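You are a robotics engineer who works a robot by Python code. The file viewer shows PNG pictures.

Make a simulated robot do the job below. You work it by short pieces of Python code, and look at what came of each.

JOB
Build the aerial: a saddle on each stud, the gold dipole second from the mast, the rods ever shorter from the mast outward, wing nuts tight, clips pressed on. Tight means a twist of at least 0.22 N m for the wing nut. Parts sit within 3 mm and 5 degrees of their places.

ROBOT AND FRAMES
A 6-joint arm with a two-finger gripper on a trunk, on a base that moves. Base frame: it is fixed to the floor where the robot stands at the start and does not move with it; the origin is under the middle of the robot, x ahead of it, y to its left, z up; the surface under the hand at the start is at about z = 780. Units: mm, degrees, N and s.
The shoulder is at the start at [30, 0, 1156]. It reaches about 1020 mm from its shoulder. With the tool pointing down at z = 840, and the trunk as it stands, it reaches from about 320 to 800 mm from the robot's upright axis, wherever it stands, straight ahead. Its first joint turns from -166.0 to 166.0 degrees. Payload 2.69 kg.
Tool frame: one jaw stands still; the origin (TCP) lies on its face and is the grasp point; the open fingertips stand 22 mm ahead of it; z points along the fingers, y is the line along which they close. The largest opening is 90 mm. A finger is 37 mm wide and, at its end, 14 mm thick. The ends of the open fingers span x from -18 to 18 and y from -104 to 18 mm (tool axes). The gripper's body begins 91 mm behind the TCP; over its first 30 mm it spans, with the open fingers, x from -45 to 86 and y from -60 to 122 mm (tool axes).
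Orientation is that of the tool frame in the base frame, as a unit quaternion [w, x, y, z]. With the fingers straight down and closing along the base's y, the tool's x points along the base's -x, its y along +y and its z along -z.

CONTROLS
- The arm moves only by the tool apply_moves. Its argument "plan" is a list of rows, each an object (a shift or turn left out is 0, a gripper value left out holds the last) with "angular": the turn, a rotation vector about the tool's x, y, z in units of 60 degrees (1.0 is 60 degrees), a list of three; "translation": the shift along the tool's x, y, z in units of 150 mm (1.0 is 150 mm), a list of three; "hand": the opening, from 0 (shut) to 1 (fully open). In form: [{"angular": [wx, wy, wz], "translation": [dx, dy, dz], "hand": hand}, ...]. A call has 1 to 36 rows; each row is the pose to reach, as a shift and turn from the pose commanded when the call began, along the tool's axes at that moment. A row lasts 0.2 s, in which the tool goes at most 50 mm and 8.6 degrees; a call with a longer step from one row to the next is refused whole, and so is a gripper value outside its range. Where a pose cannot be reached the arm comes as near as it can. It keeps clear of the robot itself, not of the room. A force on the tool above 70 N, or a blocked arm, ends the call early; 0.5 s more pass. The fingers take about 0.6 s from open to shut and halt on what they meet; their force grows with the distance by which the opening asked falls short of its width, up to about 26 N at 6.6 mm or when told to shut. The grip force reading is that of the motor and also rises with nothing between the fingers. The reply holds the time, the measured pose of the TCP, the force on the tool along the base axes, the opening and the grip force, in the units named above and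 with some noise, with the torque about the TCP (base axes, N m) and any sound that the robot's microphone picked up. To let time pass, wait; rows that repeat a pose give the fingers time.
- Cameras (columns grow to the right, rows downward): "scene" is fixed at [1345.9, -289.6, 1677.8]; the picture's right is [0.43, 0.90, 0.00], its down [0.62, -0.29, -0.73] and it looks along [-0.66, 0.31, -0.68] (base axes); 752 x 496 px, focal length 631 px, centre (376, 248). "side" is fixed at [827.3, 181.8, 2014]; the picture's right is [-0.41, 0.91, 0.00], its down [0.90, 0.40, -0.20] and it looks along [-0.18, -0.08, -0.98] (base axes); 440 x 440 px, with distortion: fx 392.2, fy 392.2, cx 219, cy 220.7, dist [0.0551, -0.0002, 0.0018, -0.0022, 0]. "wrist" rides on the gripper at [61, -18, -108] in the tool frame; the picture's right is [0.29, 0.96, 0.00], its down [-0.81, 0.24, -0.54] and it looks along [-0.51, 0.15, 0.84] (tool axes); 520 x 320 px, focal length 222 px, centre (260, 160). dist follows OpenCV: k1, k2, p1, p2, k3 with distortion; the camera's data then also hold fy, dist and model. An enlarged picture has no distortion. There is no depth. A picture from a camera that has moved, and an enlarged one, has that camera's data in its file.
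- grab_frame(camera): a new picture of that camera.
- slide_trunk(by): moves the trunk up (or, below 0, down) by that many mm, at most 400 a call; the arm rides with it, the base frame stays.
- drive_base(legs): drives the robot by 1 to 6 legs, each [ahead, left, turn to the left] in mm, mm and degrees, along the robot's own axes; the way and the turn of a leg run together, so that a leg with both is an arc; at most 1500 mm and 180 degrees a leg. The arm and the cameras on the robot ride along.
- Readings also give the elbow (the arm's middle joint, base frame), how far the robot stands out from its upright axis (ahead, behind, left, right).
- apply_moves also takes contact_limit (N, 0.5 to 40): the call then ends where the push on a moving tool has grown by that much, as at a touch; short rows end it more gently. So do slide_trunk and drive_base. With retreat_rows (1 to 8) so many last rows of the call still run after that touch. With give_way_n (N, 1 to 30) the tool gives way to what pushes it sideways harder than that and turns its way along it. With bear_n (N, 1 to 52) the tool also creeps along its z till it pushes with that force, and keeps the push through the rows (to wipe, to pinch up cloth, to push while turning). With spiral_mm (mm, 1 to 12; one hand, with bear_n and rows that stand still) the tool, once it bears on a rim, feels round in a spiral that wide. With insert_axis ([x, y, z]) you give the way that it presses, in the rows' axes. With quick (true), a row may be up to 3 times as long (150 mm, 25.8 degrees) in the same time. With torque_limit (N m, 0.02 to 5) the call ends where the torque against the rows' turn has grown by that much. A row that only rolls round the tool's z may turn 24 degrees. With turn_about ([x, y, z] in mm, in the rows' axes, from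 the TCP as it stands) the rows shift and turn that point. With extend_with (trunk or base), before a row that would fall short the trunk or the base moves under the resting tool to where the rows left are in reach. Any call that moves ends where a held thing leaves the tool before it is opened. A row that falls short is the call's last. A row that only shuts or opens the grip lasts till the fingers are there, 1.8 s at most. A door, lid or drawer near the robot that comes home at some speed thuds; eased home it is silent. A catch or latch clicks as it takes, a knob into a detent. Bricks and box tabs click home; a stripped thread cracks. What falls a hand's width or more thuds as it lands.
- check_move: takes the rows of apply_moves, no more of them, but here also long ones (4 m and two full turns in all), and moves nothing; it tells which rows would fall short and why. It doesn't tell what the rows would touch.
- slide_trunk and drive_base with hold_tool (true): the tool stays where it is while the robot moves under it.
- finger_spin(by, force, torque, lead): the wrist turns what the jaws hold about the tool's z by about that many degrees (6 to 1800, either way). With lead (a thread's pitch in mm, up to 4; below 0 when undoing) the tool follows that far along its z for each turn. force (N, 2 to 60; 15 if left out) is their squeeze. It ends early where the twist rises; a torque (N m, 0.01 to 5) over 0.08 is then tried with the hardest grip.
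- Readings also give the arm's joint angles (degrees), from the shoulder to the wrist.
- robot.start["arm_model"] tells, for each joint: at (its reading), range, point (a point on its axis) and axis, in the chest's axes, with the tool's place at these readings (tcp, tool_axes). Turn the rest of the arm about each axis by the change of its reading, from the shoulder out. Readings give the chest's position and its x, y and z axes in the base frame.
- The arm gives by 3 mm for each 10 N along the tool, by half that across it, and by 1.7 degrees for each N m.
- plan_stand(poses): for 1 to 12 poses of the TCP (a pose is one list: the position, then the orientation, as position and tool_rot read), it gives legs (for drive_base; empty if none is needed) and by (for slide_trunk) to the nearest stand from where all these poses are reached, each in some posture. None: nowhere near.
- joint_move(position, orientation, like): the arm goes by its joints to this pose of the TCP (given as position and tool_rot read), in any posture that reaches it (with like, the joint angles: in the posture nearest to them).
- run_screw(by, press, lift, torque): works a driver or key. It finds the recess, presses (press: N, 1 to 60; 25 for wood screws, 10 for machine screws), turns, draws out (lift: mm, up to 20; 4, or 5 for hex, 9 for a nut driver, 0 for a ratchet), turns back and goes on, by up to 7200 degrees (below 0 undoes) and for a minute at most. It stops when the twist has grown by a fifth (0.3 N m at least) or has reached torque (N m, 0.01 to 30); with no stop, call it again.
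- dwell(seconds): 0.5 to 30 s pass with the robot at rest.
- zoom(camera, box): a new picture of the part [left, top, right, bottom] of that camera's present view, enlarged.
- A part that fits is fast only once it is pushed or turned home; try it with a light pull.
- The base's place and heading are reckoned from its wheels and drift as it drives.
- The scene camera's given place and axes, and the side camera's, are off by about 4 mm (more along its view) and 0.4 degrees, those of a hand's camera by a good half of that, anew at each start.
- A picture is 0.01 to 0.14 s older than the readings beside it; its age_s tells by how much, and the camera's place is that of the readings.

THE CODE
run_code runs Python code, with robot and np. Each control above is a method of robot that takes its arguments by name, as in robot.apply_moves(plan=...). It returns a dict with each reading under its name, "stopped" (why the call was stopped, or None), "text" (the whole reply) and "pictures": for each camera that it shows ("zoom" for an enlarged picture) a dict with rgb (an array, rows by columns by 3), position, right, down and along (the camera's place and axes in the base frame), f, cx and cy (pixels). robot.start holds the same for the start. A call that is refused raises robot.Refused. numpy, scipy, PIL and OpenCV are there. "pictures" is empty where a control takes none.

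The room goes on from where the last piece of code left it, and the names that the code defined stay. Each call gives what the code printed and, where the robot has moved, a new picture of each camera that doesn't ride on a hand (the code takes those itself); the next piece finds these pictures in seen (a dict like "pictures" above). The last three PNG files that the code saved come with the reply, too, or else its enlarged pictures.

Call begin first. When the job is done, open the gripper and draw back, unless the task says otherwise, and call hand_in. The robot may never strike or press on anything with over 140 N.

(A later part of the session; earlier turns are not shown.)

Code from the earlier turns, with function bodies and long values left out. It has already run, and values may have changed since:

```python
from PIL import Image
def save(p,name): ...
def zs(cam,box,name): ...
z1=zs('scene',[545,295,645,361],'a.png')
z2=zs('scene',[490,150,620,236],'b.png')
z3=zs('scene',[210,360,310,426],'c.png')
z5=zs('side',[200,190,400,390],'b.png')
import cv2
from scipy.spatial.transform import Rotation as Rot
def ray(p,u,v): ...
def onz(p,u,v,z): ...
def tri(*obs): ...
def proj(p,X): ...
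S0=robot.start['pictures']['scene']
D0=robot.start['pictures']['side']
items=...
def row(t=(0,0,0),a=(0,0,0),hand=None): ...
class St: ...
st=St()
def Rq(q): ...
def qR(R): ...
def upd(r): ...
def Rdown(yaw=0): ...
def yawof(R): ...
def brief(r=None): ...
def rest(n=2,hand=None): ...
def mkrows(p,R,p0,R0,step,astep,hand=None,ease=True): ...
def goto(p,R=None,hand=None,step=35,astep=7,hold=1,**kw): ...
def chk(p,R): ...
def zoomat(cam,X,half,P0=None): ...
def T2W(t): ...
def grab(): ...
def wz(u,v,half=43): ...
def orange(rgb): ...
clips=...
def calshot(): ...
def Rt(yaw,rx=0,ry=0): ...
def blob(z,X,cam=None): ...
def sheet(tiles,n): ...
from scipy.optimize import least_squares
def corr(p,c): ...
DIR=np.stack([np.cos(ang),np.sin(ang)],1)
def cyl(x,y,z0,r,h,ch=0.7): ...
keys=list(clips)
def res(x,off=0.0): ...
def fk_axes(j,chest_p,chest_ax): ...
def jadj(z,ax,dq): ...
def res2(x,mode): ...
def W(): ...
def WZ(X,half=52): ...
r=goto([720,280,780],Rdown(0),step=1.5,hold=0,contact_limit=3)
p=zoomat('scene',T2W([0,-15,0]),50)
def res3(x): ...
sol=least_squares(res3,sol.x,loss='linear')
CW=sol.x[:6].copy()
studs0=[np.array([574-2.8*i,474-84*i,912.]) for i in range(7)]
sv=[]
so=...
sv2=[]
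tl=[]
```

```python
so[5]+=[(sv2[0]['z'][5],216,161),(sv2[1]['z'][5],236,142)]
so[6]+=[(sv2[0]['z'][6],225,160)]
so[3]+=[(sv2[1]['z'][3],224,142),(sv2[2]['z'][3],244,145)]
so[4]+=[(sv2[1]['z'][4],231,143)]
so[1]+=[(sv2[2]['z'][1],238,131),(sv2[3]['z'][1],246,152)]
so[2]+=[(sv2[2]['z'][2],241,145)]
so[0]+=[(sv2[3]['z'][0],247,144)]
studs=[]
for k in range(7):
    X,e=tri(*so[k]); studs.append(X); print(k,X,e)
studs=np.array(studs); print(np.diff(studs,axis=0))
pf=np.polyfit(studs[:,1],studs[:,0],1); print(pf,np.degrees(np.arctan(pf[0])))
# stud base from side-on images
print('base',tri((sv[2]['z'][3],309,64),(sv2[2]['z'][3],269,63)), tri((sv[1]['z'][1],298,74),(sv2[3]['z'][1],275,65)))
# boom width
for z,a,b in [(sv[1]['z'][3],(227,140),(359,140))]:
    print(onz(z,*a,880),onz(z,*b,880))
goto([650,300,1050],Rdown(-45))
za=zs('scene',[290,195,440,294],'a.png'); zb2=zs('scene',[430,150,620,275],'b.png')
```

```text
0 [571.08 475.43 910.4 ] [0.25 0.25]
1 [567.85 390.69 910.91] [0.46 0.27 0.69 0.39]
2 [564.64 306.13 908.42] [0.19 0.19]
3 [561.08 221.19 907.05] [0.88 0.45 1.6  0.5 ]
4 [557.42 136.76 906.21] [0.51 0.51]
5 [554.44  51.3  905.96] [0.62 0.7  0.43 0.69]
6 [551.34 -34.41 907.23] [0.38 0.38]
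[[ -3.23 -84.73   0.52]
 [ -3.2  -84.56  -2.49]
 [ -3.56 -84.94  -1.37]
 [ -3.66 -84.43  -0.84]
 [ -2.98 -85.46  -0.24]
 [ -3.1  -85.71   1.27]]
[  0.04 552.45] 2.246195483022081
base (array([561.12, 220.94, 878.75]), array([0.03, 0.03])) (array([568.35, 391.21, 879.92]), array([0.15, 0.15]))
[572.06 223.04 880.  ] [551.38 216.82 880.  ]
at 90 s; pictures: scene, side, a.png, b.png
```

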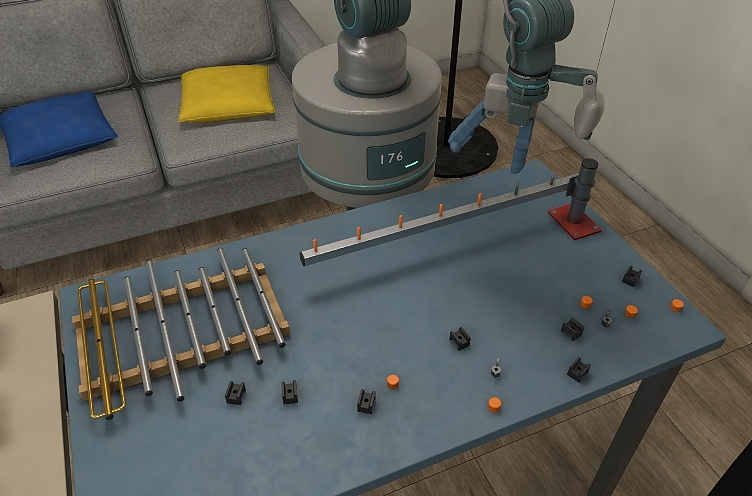

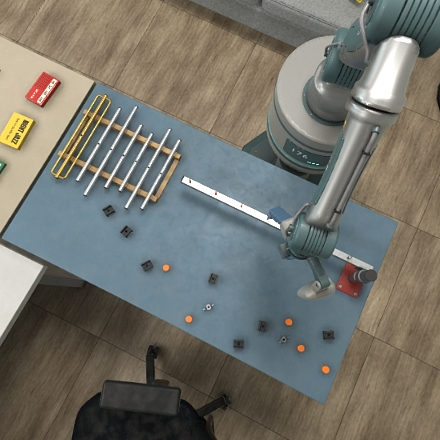

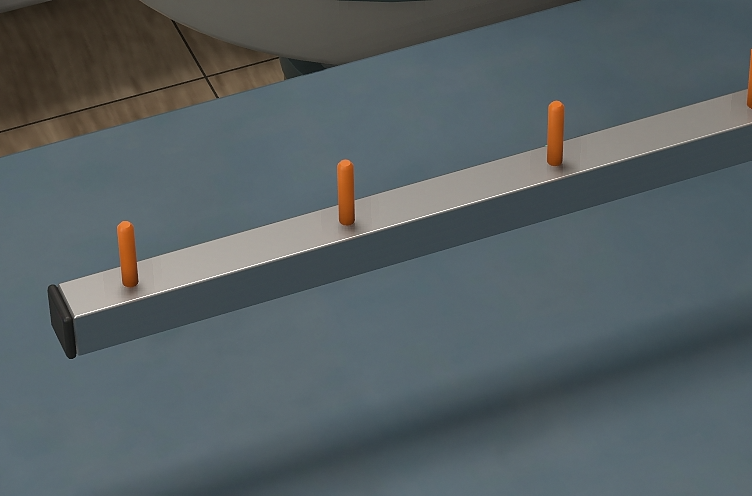

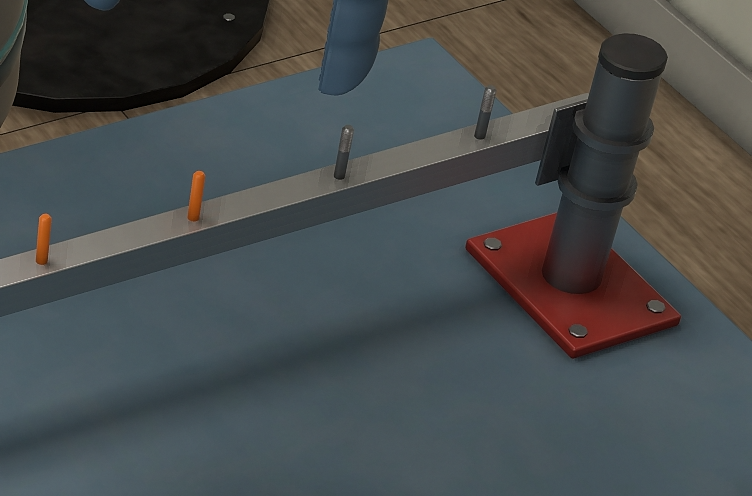

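```python
BY=-2.25
bd=np.array([np.sin(np.radians(2.25)),np.cos(np.radians(2.25)),0]); bn=np.array([bd[1],-bd[0],0])
c0=studs[:,:2].mean(0)
ST=np.array([[*(c0+bd[:2]*85*(3-k)),910.6 if k<2 else 907.0] for k in range(7)]); print(ST)
pts=[(za,125,224,ST[6]),(za,345,163,ST[5]),(za,556,104,ST[4]),(zb2,45,216,ST[3]),(zb2,198,173,ST[2]),(z2,162,185,ST[1]),(z2,369,128.5,ST[0])]
zc={k:zoomat('scene',clips[k],60) for k in clips}
zd={k:zoomat('side',clips[k],37) for k in clips}
cb={k:blob(zc[k],clips[k])[0] for k in clips}
def blob2(z,X):
    m=(orange(z['rgb'])>0.3).astype(np.uint8)
    cs=cv2.findContours(m,cv2.RETR_EXTERNAL,cv2.CHAIN_APPROX_NONE)[0]
    cs=[c[:,0,:].astype(float) for c in cs if len(c)>40]
    return min(cs,key=lambda c:np.linalg.norm(c.mean(0)-proj(z,X)))
db={k:blob2(zd[k],clips[k]) for k in clips}
def rs(c,pts,zc,cb):
    out=[]
    for z,u,v,X in pts: out.append((proj(corr(z,c),X)-[u,v])*np.linalg.norm(X-z['position'])/z['f'])
    for k in clips:
        uv=proj(corr(zc[k],c),cyl(*clips[k][:2],780.5,10.1,14.4))
        e=((uv@DIR.T).max(0)-(cb[k]@DIR.T).max(0)-0.5)
        out.append((e@DIR)/8*np.linalg.norm(clips[k]-zc[k]['position'])/zc[k]['f'])
    return np.r_[np.concatenate(out),c[:3]/8*0.5,c[3:]/0.6*0.5]
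s3=least_squares(rs,np.zeros(6),args=(pts,zc,cb)); CS=s3.x; print(CS,s3.fun)
ptsd=[(z5,331.5,148.5,ST[0]),(z5,271,119,ST[1])]
s4=least_squares(rs,np.zeros(6),args=([],zd,db)); CD=s4.x; print(CD,s4.fun)
S=corr(S0,CS); D=corr(D0,CD)
def SZ(X,half=60): return corr(zoomat('scene',X,half,S),CS)
def DZ(X,half=37): return corr(zoomat('side',X,half,D),CD)
for k,(a,b) in items.items(): print(k,*tri((S,*a),(D,*b)))
print('mast',tri((corr(z2,CS),578,75),(corr(z5,CD),376,189)))
```

```text
[[571.13 475.82 910.6 ]
 [567.79 390.88 910.6 ]
 [564.46 305.95 907.  ]
 [561.12 221.01 907.  ]
 [557.78 136.08 907.  ]
 [554.45  51.14 907.  ]
 [551.11 -33.79 907.  ]]
[ 0.75  8.27 -1.38 -0.15  0.   -0.16] [-0.22 -0.13 -0.11 -0.13 -0.01  0.06  0.05  0.34  0.47  0.55  0.01 -0.09  0.26 -0.4  -0.24  0.23  0.33 -0.23 -0.24 -0.06 -0.29  0.16  0.   -0.22
  0.05  0.52 -0.09 -0.13  0.   -0.14]
[-2.36  0.96  1.94 -0.34  0.16 -0.35] [-0.24  0.25  0.37 -0.41 -0.2   0.01 -0.34  0.04  0.39  0.11 -0.15  0.06  0.12 -0.28  0.13 -0.29]
clipA [809.42  -2.56 795.04] [0.04 0.04]
clipB [918.93 126.73 793.13] [0.65 0.65]
clipC [804.23 404.31 795.02] [0.2 0.2]
clipD [858.11 464.23 794.86] [0.35 0.35]
clipE [883.75 551.84 795.59] [0.27 0.27]
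nutA [863.47 165.75 791.49] [0.42 0.42]
nutB [857.39 408.71 792.18] [0.26 0.26]
s1 [ 721.41 -245.57  793.06] [1.72 1.72]
s2 [ 757.14 -164.39  791.5 ] [1.27 1.27]
s3 [827.56 -59.17 791.99] [0.2 0.2]
s4 [778.72 145.25 792.14] [1.07 1.07]
s5 [848.87 336.89 795.7 ] [0.12 0.12]
s6 [923.14 291.48 792.68] [0.64 0.64]
s7 [789.22 525.01 794.18] [0.97 0.97]
mast [603.47 533.81 936.34] [0.37 0.37]
mast (array([603.14, 533.21, 936.38]), array([0.31, 0.31]))
at 90 s; pictures: 210_zoom.png, 211_zoom.png, 212_zoom.png
```

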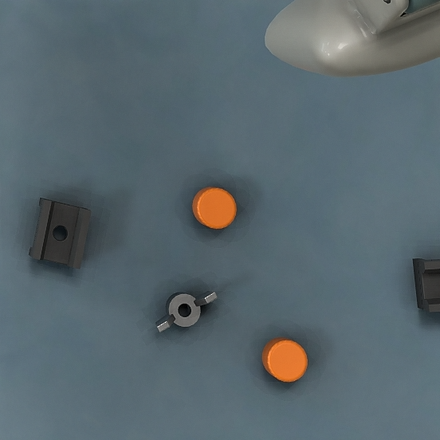

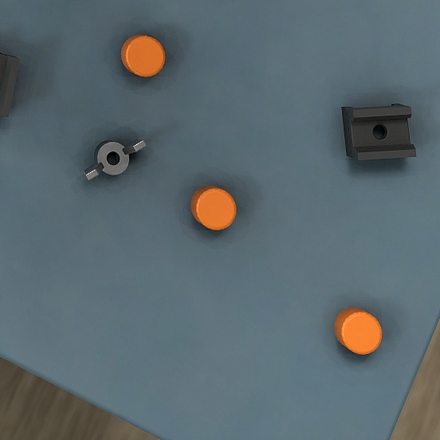

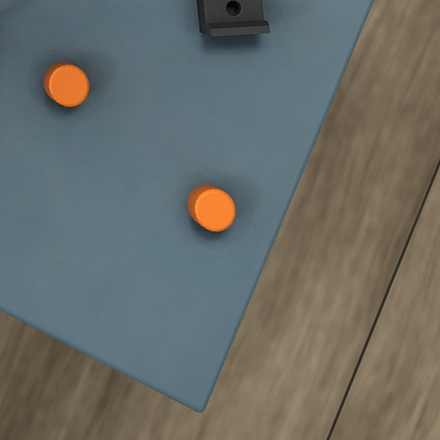

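```python
Z1=corr(z1,CS); Z3=corr(z3,CS)
for nm,u,v in [('leg nl out',117,272),('leg nl in',128,279),('leg nr in',199,339),('leg nr out',210,348),('leg fr out',278,301)]: print(nm,onz(Z1,u,v,780.5))
for zt in (800,802,804):
    print(zt,[onz(Z1,u,v,zt)[:2] for u,v in [(204,166),(297,240),(137,213),(232,289),(147,205),(242,281)]])
for zt in (792,794,796): print('hole',onz(Z1,210,246,zt))
print('nut hub top',[onz(Z1,469,186,z) for z in (790,792)])
a=SZ([849,337,790],25); b=SZ([857,409,790],25); c=SZ([863,166,790],25); d=SZ([923,291,790],25)
sheet([np.clip(x['rgb']*1.8,0,255).astype(np.uint8) for x in (a,b,c,d)],2).save('a.png'); zq=(a,b,c,d)
```

```text
leg nl out [836.61 322.72 780.5 ]
leg nl in [839.49 323.78 780.5 ]
leg nr in [861.49 327.76 780.5 ]
leg nr out [864.78 328.42 780.5 ]
leg fr out [860.24 352.16 780.5 ]
800 [array([830.21, 348.47]), array([858.12, 353.98]), array([835.25, 324.75]), array([863.52, 330.6 ]), array([834.26, 328.45]), array([862.58, 334.25])]
802 [array([831.4, 347. ]), array([859.25, 352.5 ]), array([836.44, 323.34]), array([864.64, 329.17]), array([835.45, 327.03]), array([863.71, 332.82])]
804 [array([832.6 , 345.54]), array([860.39, 351.02]), array([837.62, 321.93]), array([865.76, 327.74]), array([836.63, 325.61]), array([864.83, 331.38])]
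hole [846.23 339.86 792.  ]
hole [847.38 338.43 794.  ]
hole [848.53 336.99 796.  ]
nut hub top [array([856.67, 410.03, 790.  ]), array([857.79, 408.44, 792.  ])]
at 90 s; pictures: a.png
```

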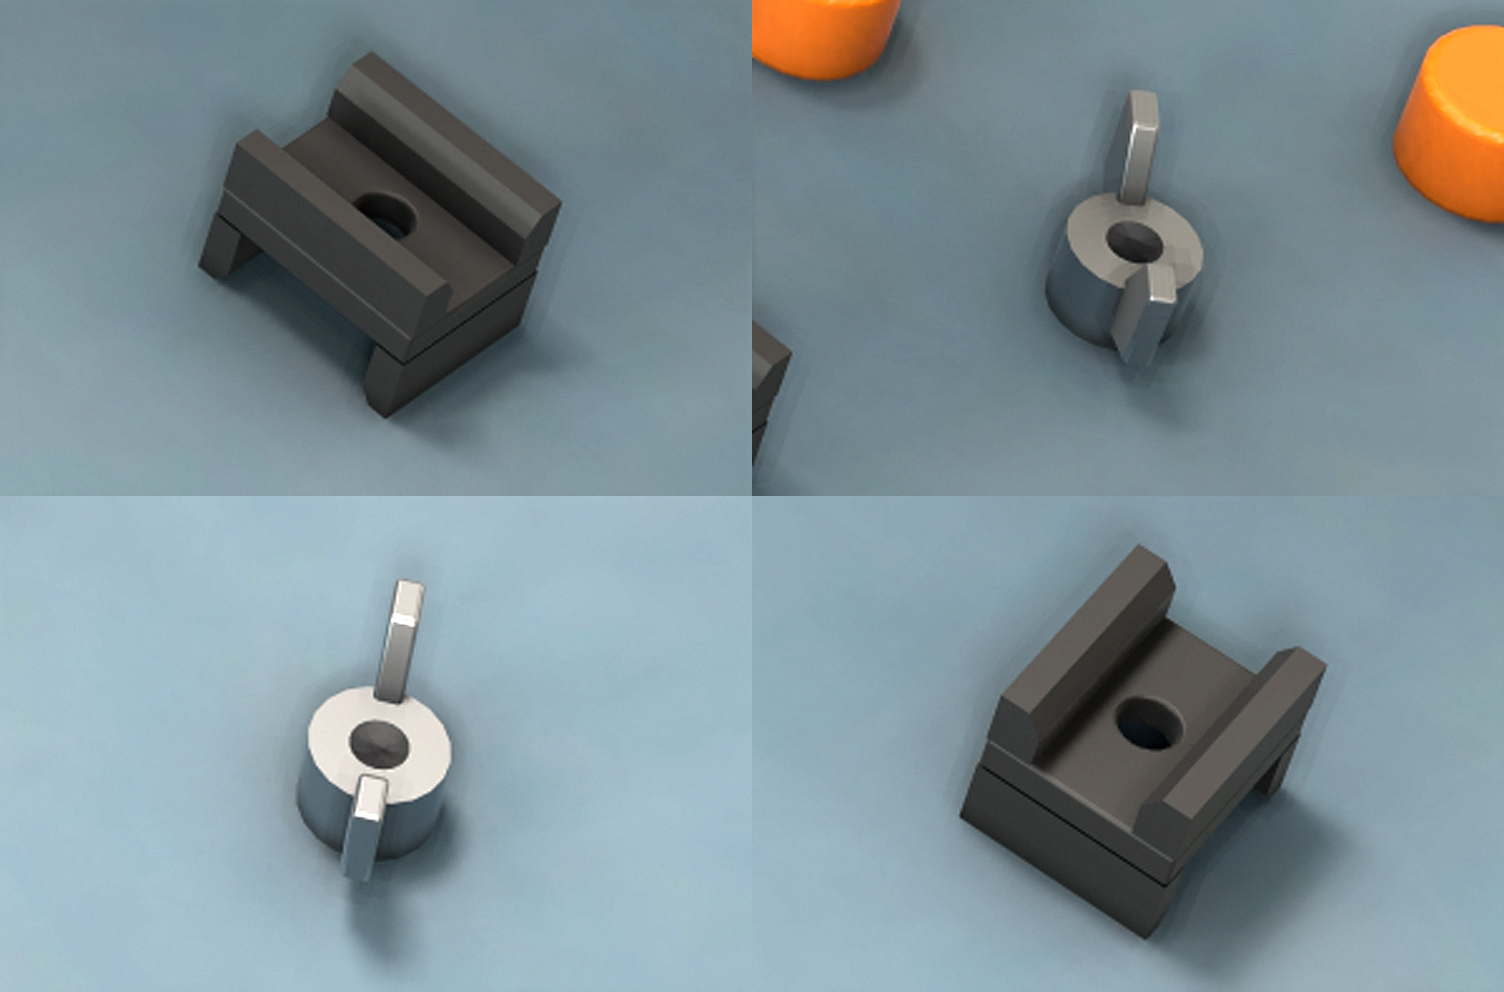

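```python
sad0={k:tri((S,*items[k][0]),(D,*items[k][1]))[0] for k in items if k[0]=='s'}
def darkmask(rgb,thr=0.05):
    a=cv2.GaussianBlur(rgb.astype(np.float32),(0,0),1.0)
    return ((a[...,2]-a[...,0])/(a[...,2]+a[...,0]+1)<thr)&(a.sum(2)<400)&(orange(a)<0.2)
def comp(m,uv,minA=300):
    m=cv2.morphologyEx(m.astype(np.uint8),cv2.MORPH_OPEN,np.ones((3,3),np.uint8))
    cs=cv2.findContours(m,cv2.RETR_EXTERNAL,cv2.CHAIN_APPROX_NONE)[0]
    cs=[c[:,0,:].astype(float) for c in cs if cv2.contourArea(c)>minA]
    return min(cs,key=lambda c:np.linalg.norm(c.mean(0)-uv))
SL,SW,SH=28.7,24.2,22.0
def sadpts(x,y,z0,th,L=None,Wd=None,H=None):
    L=L or SL;Wd=Wd or SW;H=H or SH
    P=np.array([[a*L/2,b*Wd/2,c*H] for c in (0,1) for a,b in ((1,1),(-1,1),(-1,-1),(1,-1))])
    return Rot.from_euler('z',th,degrees=True).apply(P)+[x,y,z0]
EDG=[(0,1),(1,2),(2,3),(3,0),(4,5),(5,6),(6,7),(7,4),(0,4),(1,5),(2,6),(3,7)]
ang2=np.linspace(0,2*np.pi,48,endpoint=False); DIR2=np.stack([np.cos(ang2),np.sin(ang2)],1)
def drawbox(z,P,gain=1.5,col=(255,0,0)):
    im=np.clip(z['rgb']*gain,0,255).astype(np.uint8); uv=proj(z,P)
    for a,b in EDG: cv2.line(im,tuple(np.round(uv[a]*16).astype(int).tolist()),tuple(np.round(uv[b]*16).astype(int).tolist()),col,1,cv2.LINE_AA,4)
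    return im
def crop(im,uv,h=110):
    u,v=np.round(uv).astype(int); return np.pad(im,((h,h),(h,h),(0,0)))[v:v+2*h,u:u+2*h]
sad={};tl=[]
for k,X in sad0.items():
    vs=[SZ(X,62),DZ(X,37)]
    cs=[comp(darkmask(z['rgb']),proj(z,X)) for z in vs]
    def f(x):
        return np.concatenate([((proj(z,sadpts(x[0],x[1],780.5,x[2]))@DIR2.T).max(0)-(c@DIR2.T).max(0)-0.8)*np.linalg.norm(X-z['position'])/z['f'] for z,c in zip(vs,cs)])
    best=min([least_squares(f,[X[0],X[1],t],loss='soft_l1',f_scale=0.3) for t in range(0,180,30)],key=lambda s:s.cost)
    x=best.x; x[2]=(x[2]+90)%180-90; sad[k]=x; print(k,x,np.sqrt(np.mean(best.fun**2)))
    for z in vs: tl.append(crop(drawbox(z,sadpts(x[0],x[1],780.5,x[2])),proj(z,X)))
sheet(tl,6).save('a.png')
```

```text
s1 [ 721.1  -246.88  -32.87] 2.4638469493891573
s2 [ 757.9  -165.98  -17.08] 2.0693956658087687
s3 [827.34 -59.49 -37.7 ] 1.1990218750688861
s4 [780.74 143.69   3.78] 0.3520349273597034
s5 [847.84 337.7   11.36] 0.6277279912840888
s6 [923.83 291.79 -69.12] 0.810033872035525
s7 [790.04 526.62 -62.34] 1.5436545630010716
at 90 s; pictures: a.png
```

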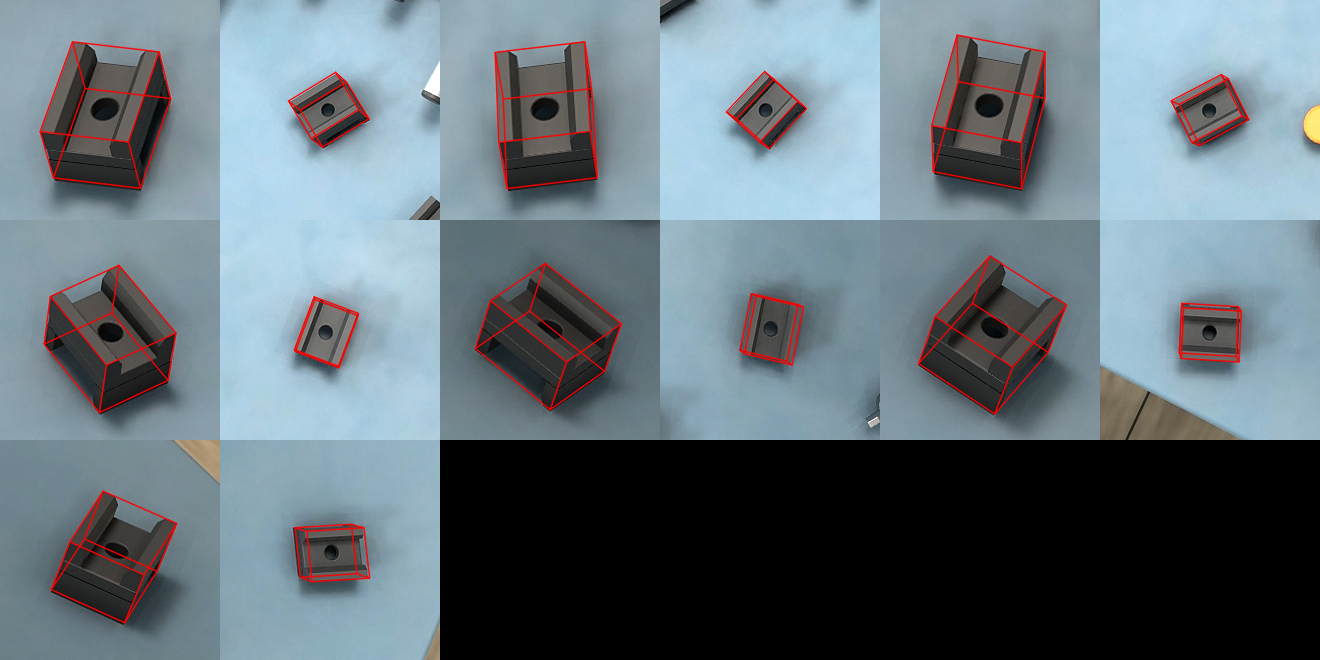

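```python
def perr(p,R): return np.linalg.norm(np.array(p)-st.p), np.degrees((st.R.inv()*R).magnitude())
def fine(p,R,tol=0.4,atol=0.3,n=3,hand=None):
    for i in range(n):
        e,a=perr(p,R)
        if e<tol and a<atol: break
        goto(p,R,hand=hand,step=5,hold=2)
    return perr(p,R)
def tcp_for(X,R,off):  # TCP so that tool-frame point off lies at X
    return np.array(X,float)-R.apply(off)
def W2T(X): return st.R.inv().apply(np.array(X,float)-st.p)
def travel(p,R,zsafe=975,hand=None):
    if st.p[2]<zsafe-3: goto([st.p[0],st.p[1],zsafe],Rdown(yawof(st.R)),step=30,hold=0)
    y0=yawof(st.R); y1=yawof(R)
    if abs(y1-y0)>150:
        goto([(st.p[0]+p[0])/2,(st.p[1]+p[1])/2,max(zsafe,p[2])],Rdown((y0+y1)/2),hand=hand,hold=0)
    goto([p[0],p[1],max(zsafe,p[2])],R,hand=hand,hold=0)
    goto(p,R,hand=hand,step=25,hold=2)
k='s4'; x=sad[k]; R=Rdown(x[2]+90)
pg=tcp_for([x[0],x[1],804.5],R,[0,-SL/2-2,0])
travel(pg+[0,0,30],R,hand=44/90); print(fine(pg+[0,0,30],R)); brief()
z=WZ([x[0],x[1],792],65); im=drawbox(z,sadpts(x[0],x[1],780.5,x[2]))
Image.fromarray(im).resize((1040,640)).save('a.png')
```

```text
(np.float64(0.5216089978358792), np.float64(0.43407727330313367))
p [764.5 142.1 834.5] yaw 93.6 z-axis deg [ 0.09 -0.4 ] F [-0.03, 0.55, 0.06] M [0.0, 0.01, -0.02] w 43.5 g 0.0 stop None
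at 99 s; pictures: scene, side, a.png
```

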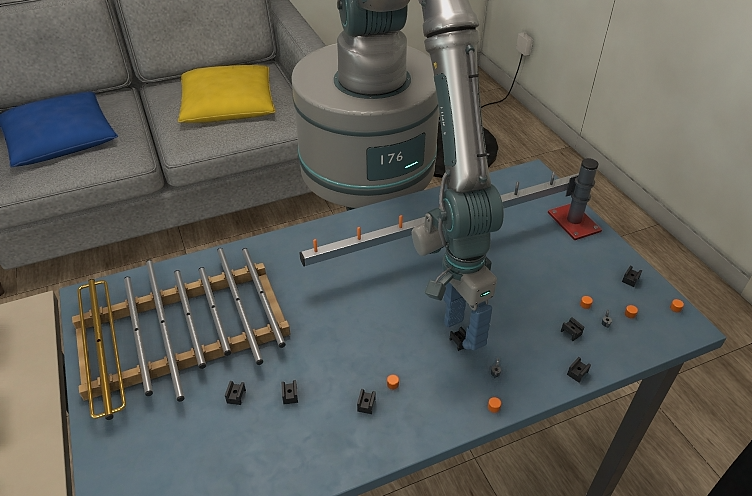

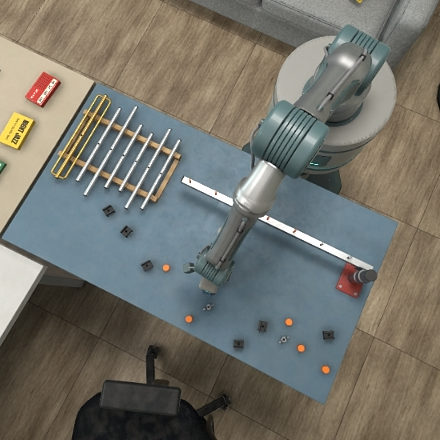

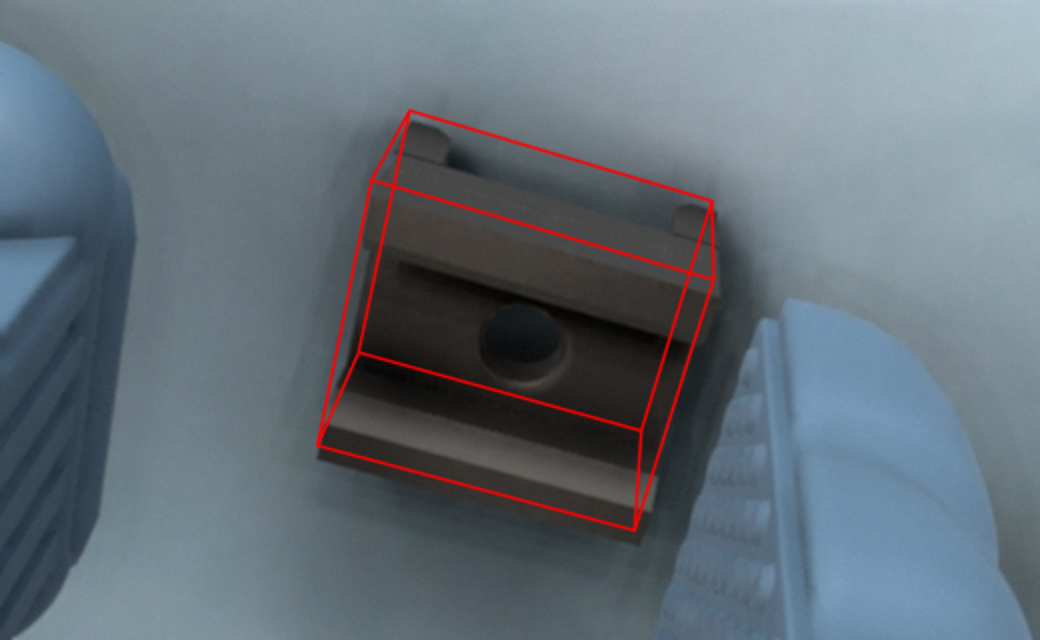

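```python
goto(pg,R,step=4,hold=1,contact_limit=5); brief()
z0_=WZ([x[0],x[1],792],65)
def grip(w,n=2):
    return upd(robot.apply_moves(plan=[row(hand=w/90)]*n))
def slowclose(w0,w1,dw=4):
    ws=list(np.arange(w0-dw,w1,-dw))+[w1]
    return upd(robot.apply_moves(plan=[row(hand=max(w,0)/90) for w in ws]+[row(hand=max(w1,0)/90)]*2))
slowclose(44,18); brief()
z1_=WZ([x[0],x[1],792],65)
goto(st.p+[0,0,40],R,step=10,hold=2); brief()
z2_=WZ(T2W([0,-14,12]),65); z3_=SZ(T2W([0,-14,12]),40)
sheet([np.clip(z['rgb']*1.4,0,255).astype(np.uint8) for z in (z0_,z1_,z2_)],2).save('a.png'); save(z3_,'b.png')
```

```text
p [764.7 142.9 804.5] yaw 93.6 z-axis deg [-0.24 -0.09] F [0.1, 0.6, 0.4] M [0.0, 0.01, 0.02] w 43.5 g 0.1 stop None 
p [765.  142.9 805. ] yaw 93.6 z-axis deg [-0.08  0.08] F [-0.02, 0.01, 0.5] M [-0.02, -0.01, 0.0] w 28.6 g 25.4 stop None 
p [764.1 143.2 845.8] yaw 94.1 z-axis deg [-0.17  0.16] F [0.07, 0.14, 0.0] M [-0.01, 0.0, -0.02] w 28.6 g 25.5 stop None
at 105 s; pictures: scene, side, a.png, b.png
```

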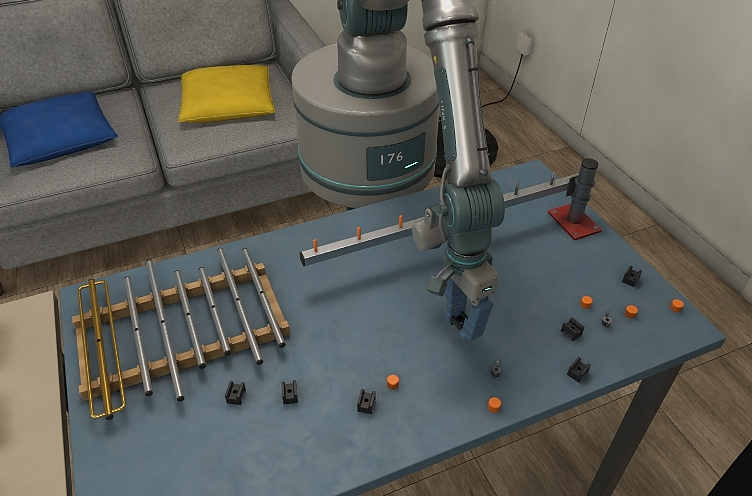

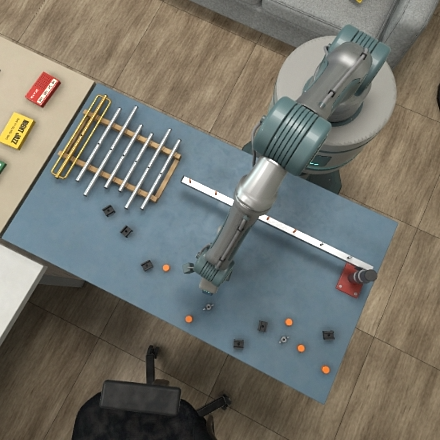

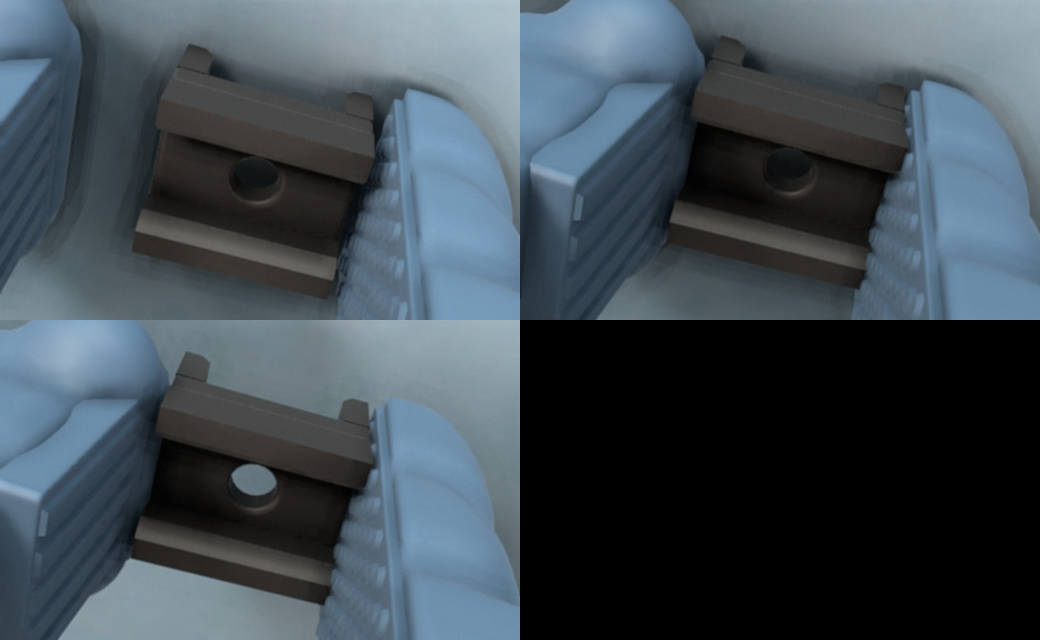

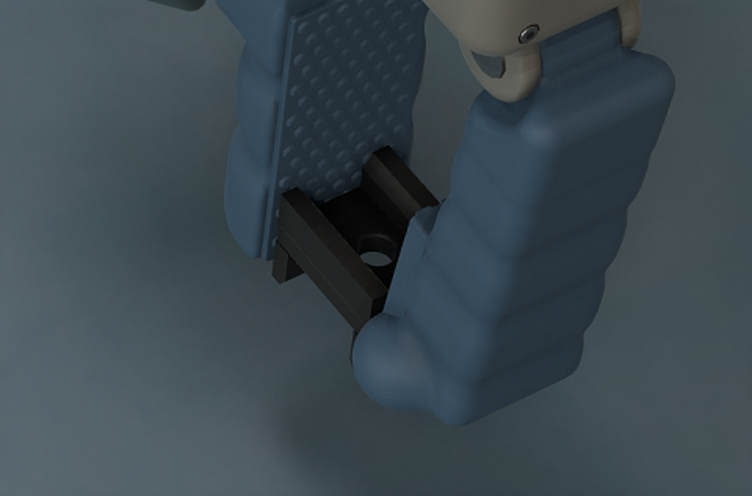

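```python
def toolcam(z,p=None,R=None):
    p=st.p if p is None else p; R=st.R if R is None else R
    q=dict(z); q['position']=R.inv().apply(z['position']-p)
    for a in ('right','down','along'): q[a]=R.inv().apply(z[a])
    return q
tc=toolcam(z2_); print(tc['position'],tc['right'],tc['down'],tc['along'])
print('hole',onz(tc,253,166,10.5))
cor=[onz(tc,u,v,2.5) for u,v in [(158,113),(370,167),(133,238),(326,283)]]; print(cor,np.mean(cor,0))
print([onz(tc,u,v,24.5) for u,v in [(186,32),(369,83)]])
TC0={a:tc[a].copy() for a in ('position','right','down','along')}
off=np.array([np.mean(cor,0)[0],np.mean(cor,0)[1],14.5])
Rs=Rdown(90+BY); ks=3
ph=tcp_for(ST[ks]+[0,0,4],Rs,off)
travel(ph+[0,0,15],Rs); goto(ph,Rs,step=5,hold=2); print(fine(ph,Rs)); brief()
z=WZ(T2W([0,-14,14]),65); im=np.clip(z['rgb']*1.4,0,255).astype(np.uint8)
def mark(im,z,X,col=(0,255,0),r=3):
    for uv in np.atleast_2d(proj(z,X)): cv2.circle(im,tuple(np.round(uv*16).astype(int).tolist()),int(r*16),col,1,cv2.LINE_AA,4)
mark(im,z,[ST[ks],ST[ks]*[1,1,0]+[0,0,880]])
Image.fromarray(im).resize((1040,640)).save('a.png'); save(SZ(ST[ks],40),'b.png')
```

```text
[  57.73  -18.54 -108.23] [ 0.29  0.96 -0.  ] [-0.81  0.25 -0.53] [-0.51  0.15  0.85]
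hole [ -0.52 -14.83  10.5 ]
[array([  7.29, -28.99,   2.5 ]), array([7.93, 0.36, 2.5 ]), array([-12.74, -28.92,   2.5 ]), array([-12.11,  -0.11,   2.5 ])] [ -2.41 -14.41   2.5 ]
[array([ 11.39, -29.4 ,  24.5 ]), array([11.75, -0.45, 24.5 ])]
(np.float64(0.4050758140909983), np.float64(0.4452004922329241))
p [546.5 218.8 925.4] yaw 88.1 z-axis deg [-0.32  0.01] F [0.03, -0.27, 0.38] M [0.0, 0.0, -0.01] w 28.6 g 25.5 stop None
at 114 s; pictures: scene, side, a.png, b.png
```

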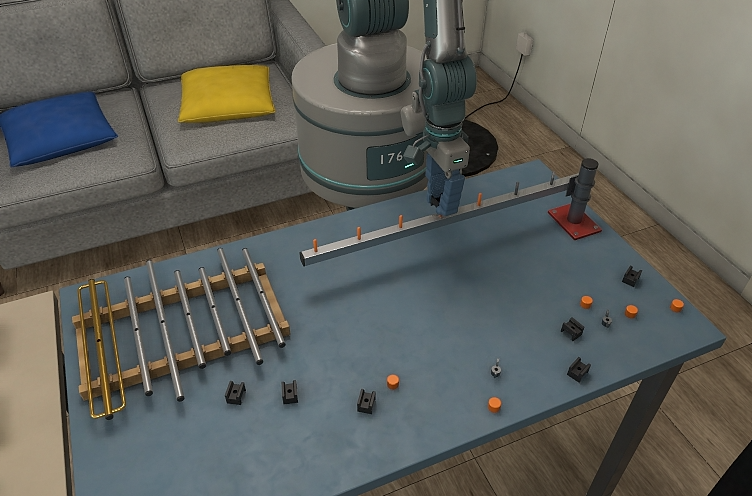

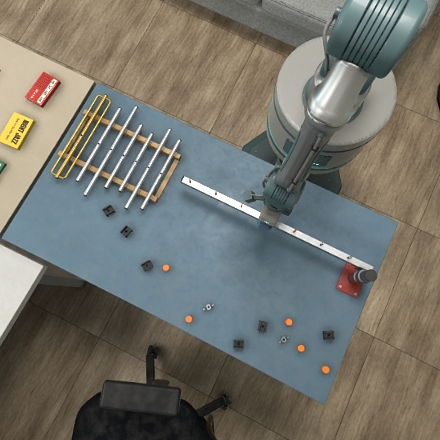

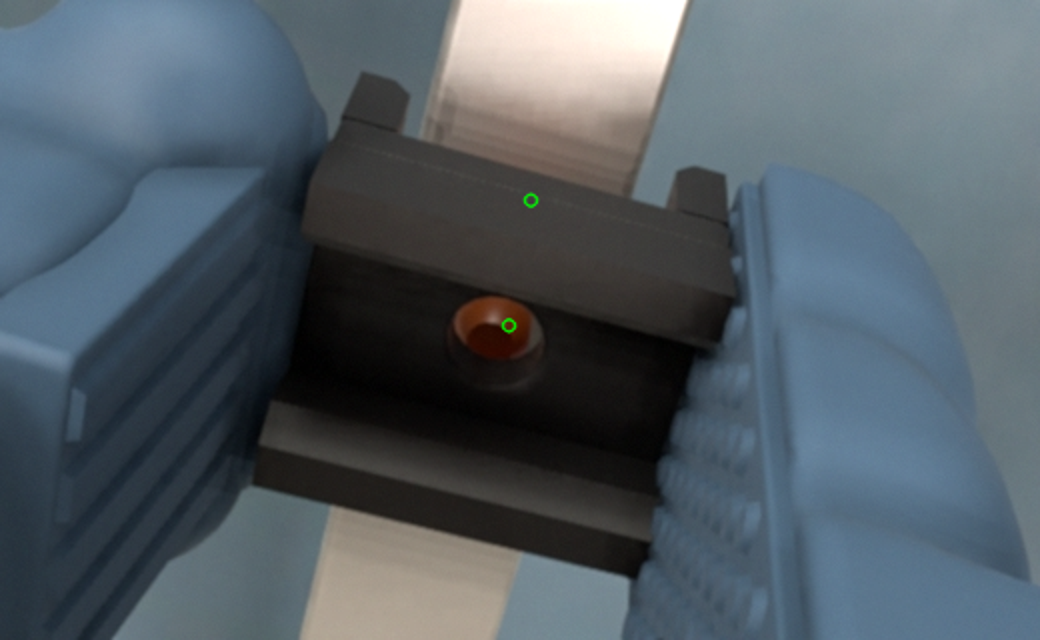

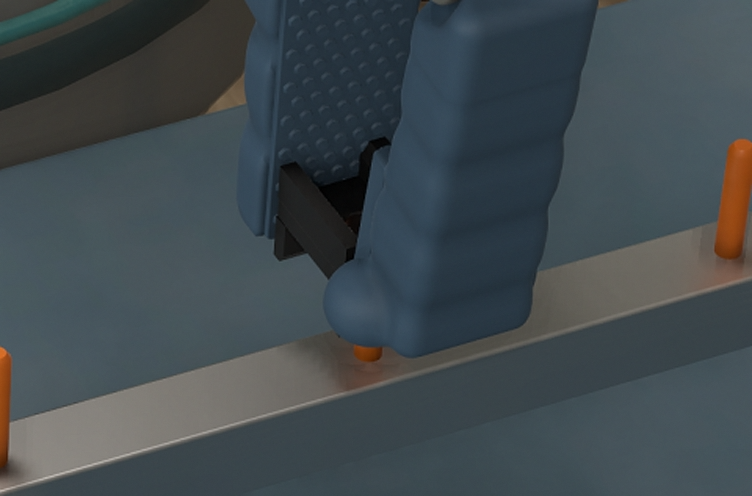

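```python
Xs=onz(z,244,171.5,907); print(Xs,ST[ks],W2T(Xs))
off=np.array([-0.45,-14.6,14.5])
tgt=(Xs+ST[ks])/2*[1,1,0]+[0,0,907]; tgt=Xs
ph=tcp_for(tgt+[0,0,3],Rs,off); goto(ph,Rs,hold=2); print(fine(ph,Rs)); brief()
z=WZ(T2W([0,-14,14]),65); im=np.clip(z['rgb']*1.8,0,255).astype(np.uint8); mark(im,z,[tgt]); 
r=goto(ph-[0,0,34],Rs,step=2,hold=1,contact_limit=5); brief()
z=WZ(T2W([0,-14,14]),65); im2=np.clip(z['rgb']*1.8,0,255).astype(np.uint8)
sheet([im,im2],2).save('a.png'); save(SZ(ST[ks],40),'b.png')
```

```text
[562.33 222.99 907.  ] [561.12 221.01 907.  ] [ -4.73 -15.78  18.31]
(np.float64(1.846426609864203), np.float64(0.4927222091425456))
p [549.5 223.4 924.9] yaw 87.6 z-axis deg [ 0.32 -0.33] F [0.26, 0.14, 0.4] M [0.01, 0.01, -0.02] w 28.6 g 25.2 stop None 
STOP stopped in row 18: the force on the tool changed by as much as was asked; the commanded pose now lies on the row's line, as far along as the tool got
p [546.6 222.9 895.6] yaw 87.6 z-axis deg [0.09 0.24] F [-0.6, -0.8, 0.6] M [-0.03, 0.01, -0.03] w 28.6 g 25.1 stop stopped in row 18: the force on the tool changed by as much as was asked; the commanded pose now lies on the row's line, as far along as the tool got
at 121 s; pictures: scene, side, a.png, b.png
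```

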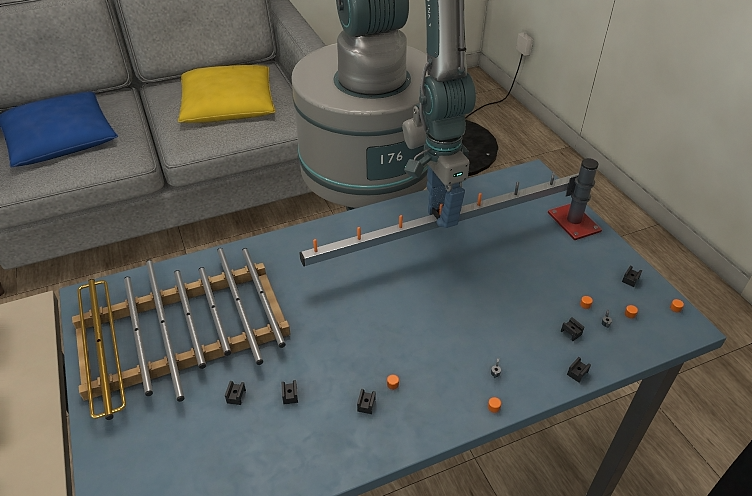

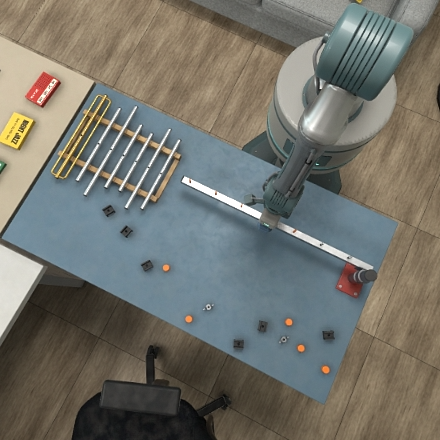

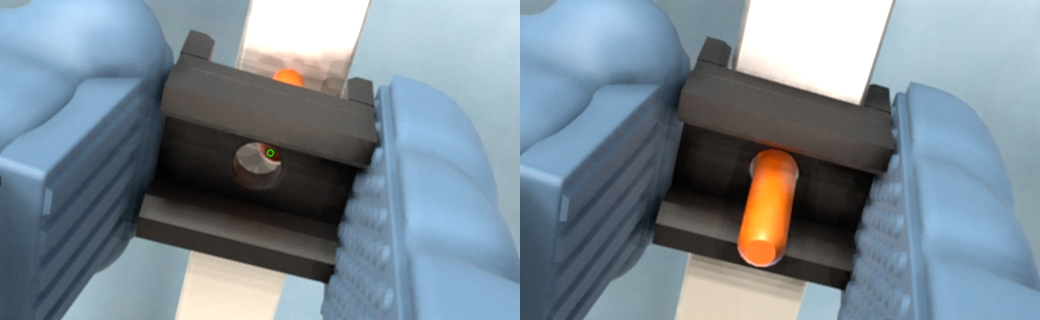

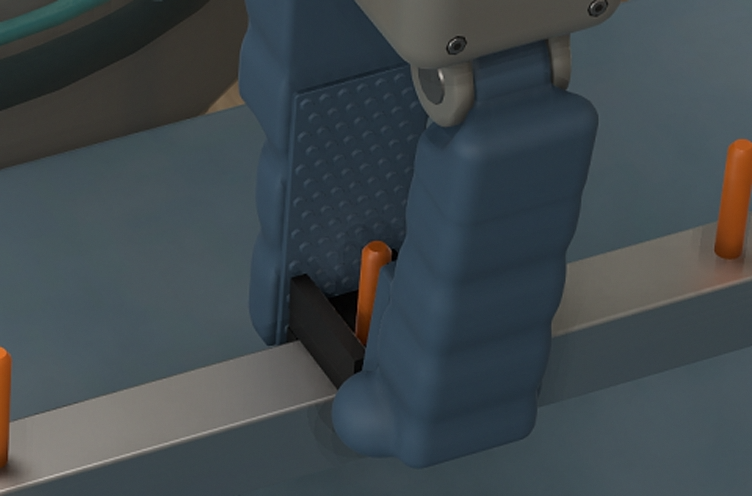

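```python
grip(40); brief()
goto(T2W([0,3,0]),st.R,hold=1); goto(st.p+[0,0,50],Rs,step=10,hold=2); brief()
save(SZ(ST[ks],40),'b.png')
p0=st.p.copy();R0=st.R;acc=np.zeros(3)
for d in [[0,1,0]]*3+[[0,-1,0]]*4+[[1,0,0]]*3+[[-1,0,0]]*4+[[0,0,-2]]*2+[[0,0,2]]*2:
    upd(robot.apply_moves(plan=[row(d)]*2)); acc+=d
    print(acc,R0.inv().apply(st.p-p0),np.degrees((R0.inv()*st.R).as_rotvec()),st.r['joint angles'])
```

```text
p [546.3 222.7 895.5] yaw 87.9 z-axis deg [-0.07  0.41] F [-0.01, -0.1, 0.36] M [0.0, -0.01, 0.0] w 40.6 g 0.0 stop None 
p [545.2 222.5 945.1] yaw 87.6 z-axis deg [-0.24 -0.08] F [-0.3, -0.23, 0.44] M [0.01, 0.03, 0.01] w 40.6 g 0.0 stop None 
[0. 1. 0.] [-1.72  1.88 -0.19] [ 0.08 -0.08 -0.  ] [4.3, 21.6, 0.0, 137.0, -0.4, 21.4, -91.2]
[0. 2. 0.] [ 0.31  2.49 -0.39] [ 0.08 -0.08 -0.  ] [4.4, 21.5, 0.0, 137.1, -0.3, 21.4, -91.4]
[0. 3. 0.] [-1.82  4.38  0.02] [ 0.08 -0.08 -0.  ] [4.4, 21.4, 0.0, 137.4, -0.3, 21.2, -91.3]
[0. 2. 0.] [-0.66  3.33 -0.49] [ 0.08 -0.08 -0.  ] [4.4, 21.5, 0.0, 137.2, -0.4, 21.3, -91.3]
[0. 1. 0.] [-2.44  1.5   0.8 ] [0. 0. 0.] [4.4, 21.6, 0.0, 137.0, -0.4, 21.4, -91.3]
[0. 0. 0.] [-1.32  1.86 -0.29] [0. 0. 0.] [4.4, 21.7, 0.0, 136.9, -0.4, 21.4, -91.3]
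[ 0. -1.  0.] [-1.16  0.94  1.6 ] [0. 0. 0.] [4.4, 21.8, 0.0, 136.7, -0.4, 21.5, -91.3]
[ 1. -1.  0.] [1.53 0.73 0.61] [0. 0. 0.] [4.5, 21.8, 0.0, 136.8, -0.3, 21.4, -91.4]
[ 2. -1.  0.] [ 0.2  -0.01  0.7 ] [ 0.08 -0.08 -0.  ] [4.7, 21.9, 0.0, 136.7, -0.3, 21.5, -91.6]
[ 3. -1.  0.] [1.01 0.16 0.3 ] [ 0.08 -0.08 -0.  ] [4.8, 21.9, 0.0, 136.7, -0.3, 21.4, -91.7]
[ 2. -1.  0.] [0.91 0.16 0.3 ] [ 0.08 -0.08 -0.  ] [4.8, 21.9, 0.0, 136.7, -0.4, 21.4, -91.7]
[ 1. -1.  0.] [ 0.09 -0.21  0.7 ] [0. 0. 0.] [4.6, 21.7, 0.0, 136.6, -0.4, 21.7, -91.5]
[ 0. -1.  0.] [-2.12 -0.41 -0.6 ] [ 0.08 -0.08 -0.  ] [4.3, 21.7, 0.0, 136.7, -0.4, 21.6, -91.2]
[-1. -1.  0.] [-2.42 -0.5  -0.51] [ 0.08 -0.08 -0.  ] [4.3, 21.7, 0.0, 136.7, -0.4, 21.6, -91.2]
[-1. -1. -2.] [-1.88  0.39 -2.2 ] [0. 0. 0.] [4.2, 21.4, 0.0, 136.7, -0.4, 21.9, -91.1]
[-1. -1. -4.] [-1.18  0.47 -4.5 ] [ 0.08 -0.08 -0.  ] [4.2, 21.2, 0.0, 136.7, -0.3, 22.1, -91.1]
[-1. -1. -2.] [-3.13 -0.76 -3.01] [0. 0. 0.] [4.1, 21.4, 0.0, 136.7, -0.4, 21.9, -91.0]
[-1. -1.  0.] [-3.59  0.35  0.8 ] [ 0.08 -0.08 -0.  ] [4.2, 21.7, 0.0, 136.7, -0.3, 21.5, -91.1]
at 134 s; pictures: scene, side, b.png
```

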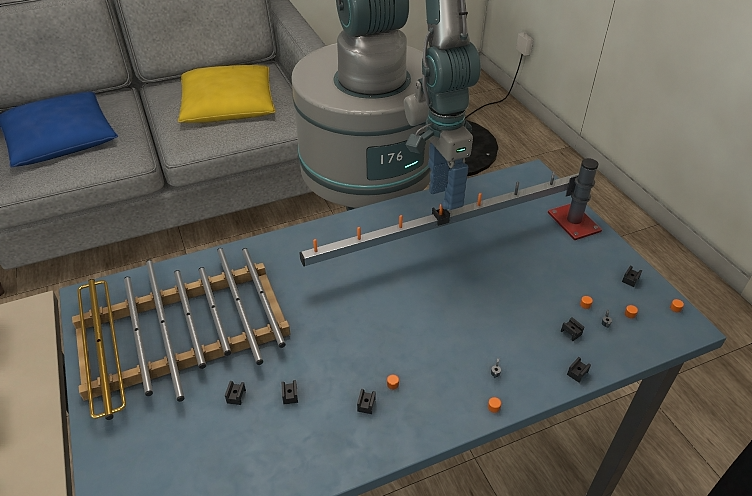

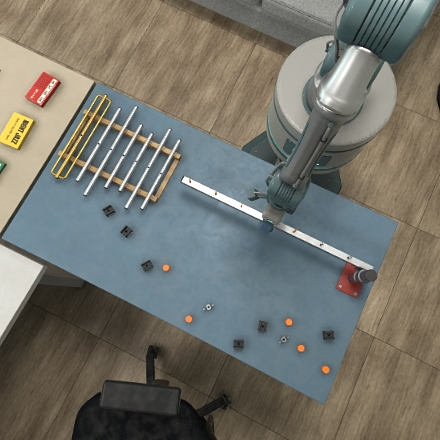

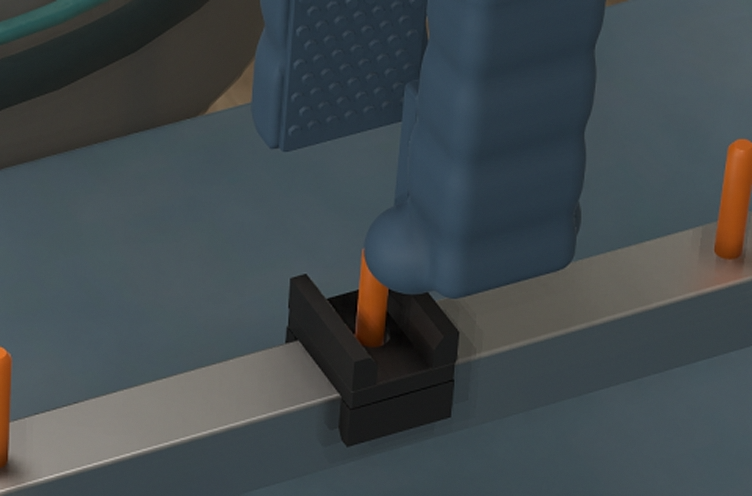

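```python
goto(st.p+[0,0,8],st.R,hold=2)
p0=st.p.copy();R0=st.R;acc=np.zeros(3)
u0,v0=proj(W(),ST[ks]); ref=None
for d in [[0,0,0]]+[[0,1,0]]*3+[[0,-1,0]]*4+[[1,0,0]]*3+[[-1,0,0]]*4+[[0,0,-2]]*2+[[0,0,2]]*2:
    upd(robot.apply_moves(plan=[row(d)]*2)); acc+=d
    z=corr(wz(u0,v0,43),CW)
    if ref is None: ref=z
    m=orange(z['rgb'])>0.3; ys,xs=np.nonzero(m)
    X=onz(ref,xs.mean(),ys.mean(),896)
    if not acc.any() and d==[0,0,0]: X0=X
    print(acc,'read',R0.inv().apply(st.p-p0),'seen',-R0.inv().apply(X-X0)[:2])
```

```text
[0. 0. 0.] read [-1.66  0.88 -1.6 ] seen [-0. -0.]
[0. 1. 0.] read [ 0.09 -0.2  -1.1 ] seen [-0.58  0.81]
[0. 2. 0.] read [ 0.15  1.2  -2.  ] seen [-0.01  1.16]
[0. 3. 0.] read [ 0.27  3.9  -1.39] seen [0.24 2.52]
[0. 2. 0.] read [ 0.26  3.8  -1.29] seen [0.25 2.41]
[0. 1. 0.] read [ 0.67  1.68 -2.3 ] seen [0.36 1.37]
[0. 0. 0.] read [ 0.99 -0.34 -0.9 ] seen [0.21 0.07]
[ 0. -1.  0.] read [-0.73 -0.76 -1.7 ] seen [ 0.3  -0.91]
[ 1. -1.  0.] read [ 0.94 -1.54 -1.2 ] seen [ 1.14 -1.54]
[ 2. -1.  0.] read [ 1.55 -1.26 -1.4 ] seen [ 1.88 -1.32]
[ 3. -1.  0.] read [ 2.09 -0.29 -1.2 ] seen [ 2.66 -0.93]
[ 2. -1.  0.] read [ 2.09 -0.29 -1.2 ] seen [ 2.66 -0.96]
[ 1. -1.  0.] read [ 1.86 -0.98 -0.  ] seen [ 1.44 -1.43]
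[ 0. -1.  0.] read [-1.16 -1.45 -2.1 ] seen [-0.46 -1.06]
[-1. -1.  0.] read [-1.56 -1.43 -2.1 ] seen [-0.84 -1.  ]
[-1. -1. -2.] read [-2.32 -0.49 -3.2 ] seen [-2.01 -0.95]
[-1. -1. -4.] read [-2.85 -1.16 -6.4 ] seen [-2.91 -0.82]
[-1. -1. -2.] read [ 0.02 -1.99 -4.61] seen [-1.29 -1.75]
[-1. -1.  0.] read [-0.58 -1.97 -1.61] seen [-0.9  -2.03]
at 144 s; pictures: scene, side, 330_zoom.png, 332_zoom.png, 334_zoom.png
```

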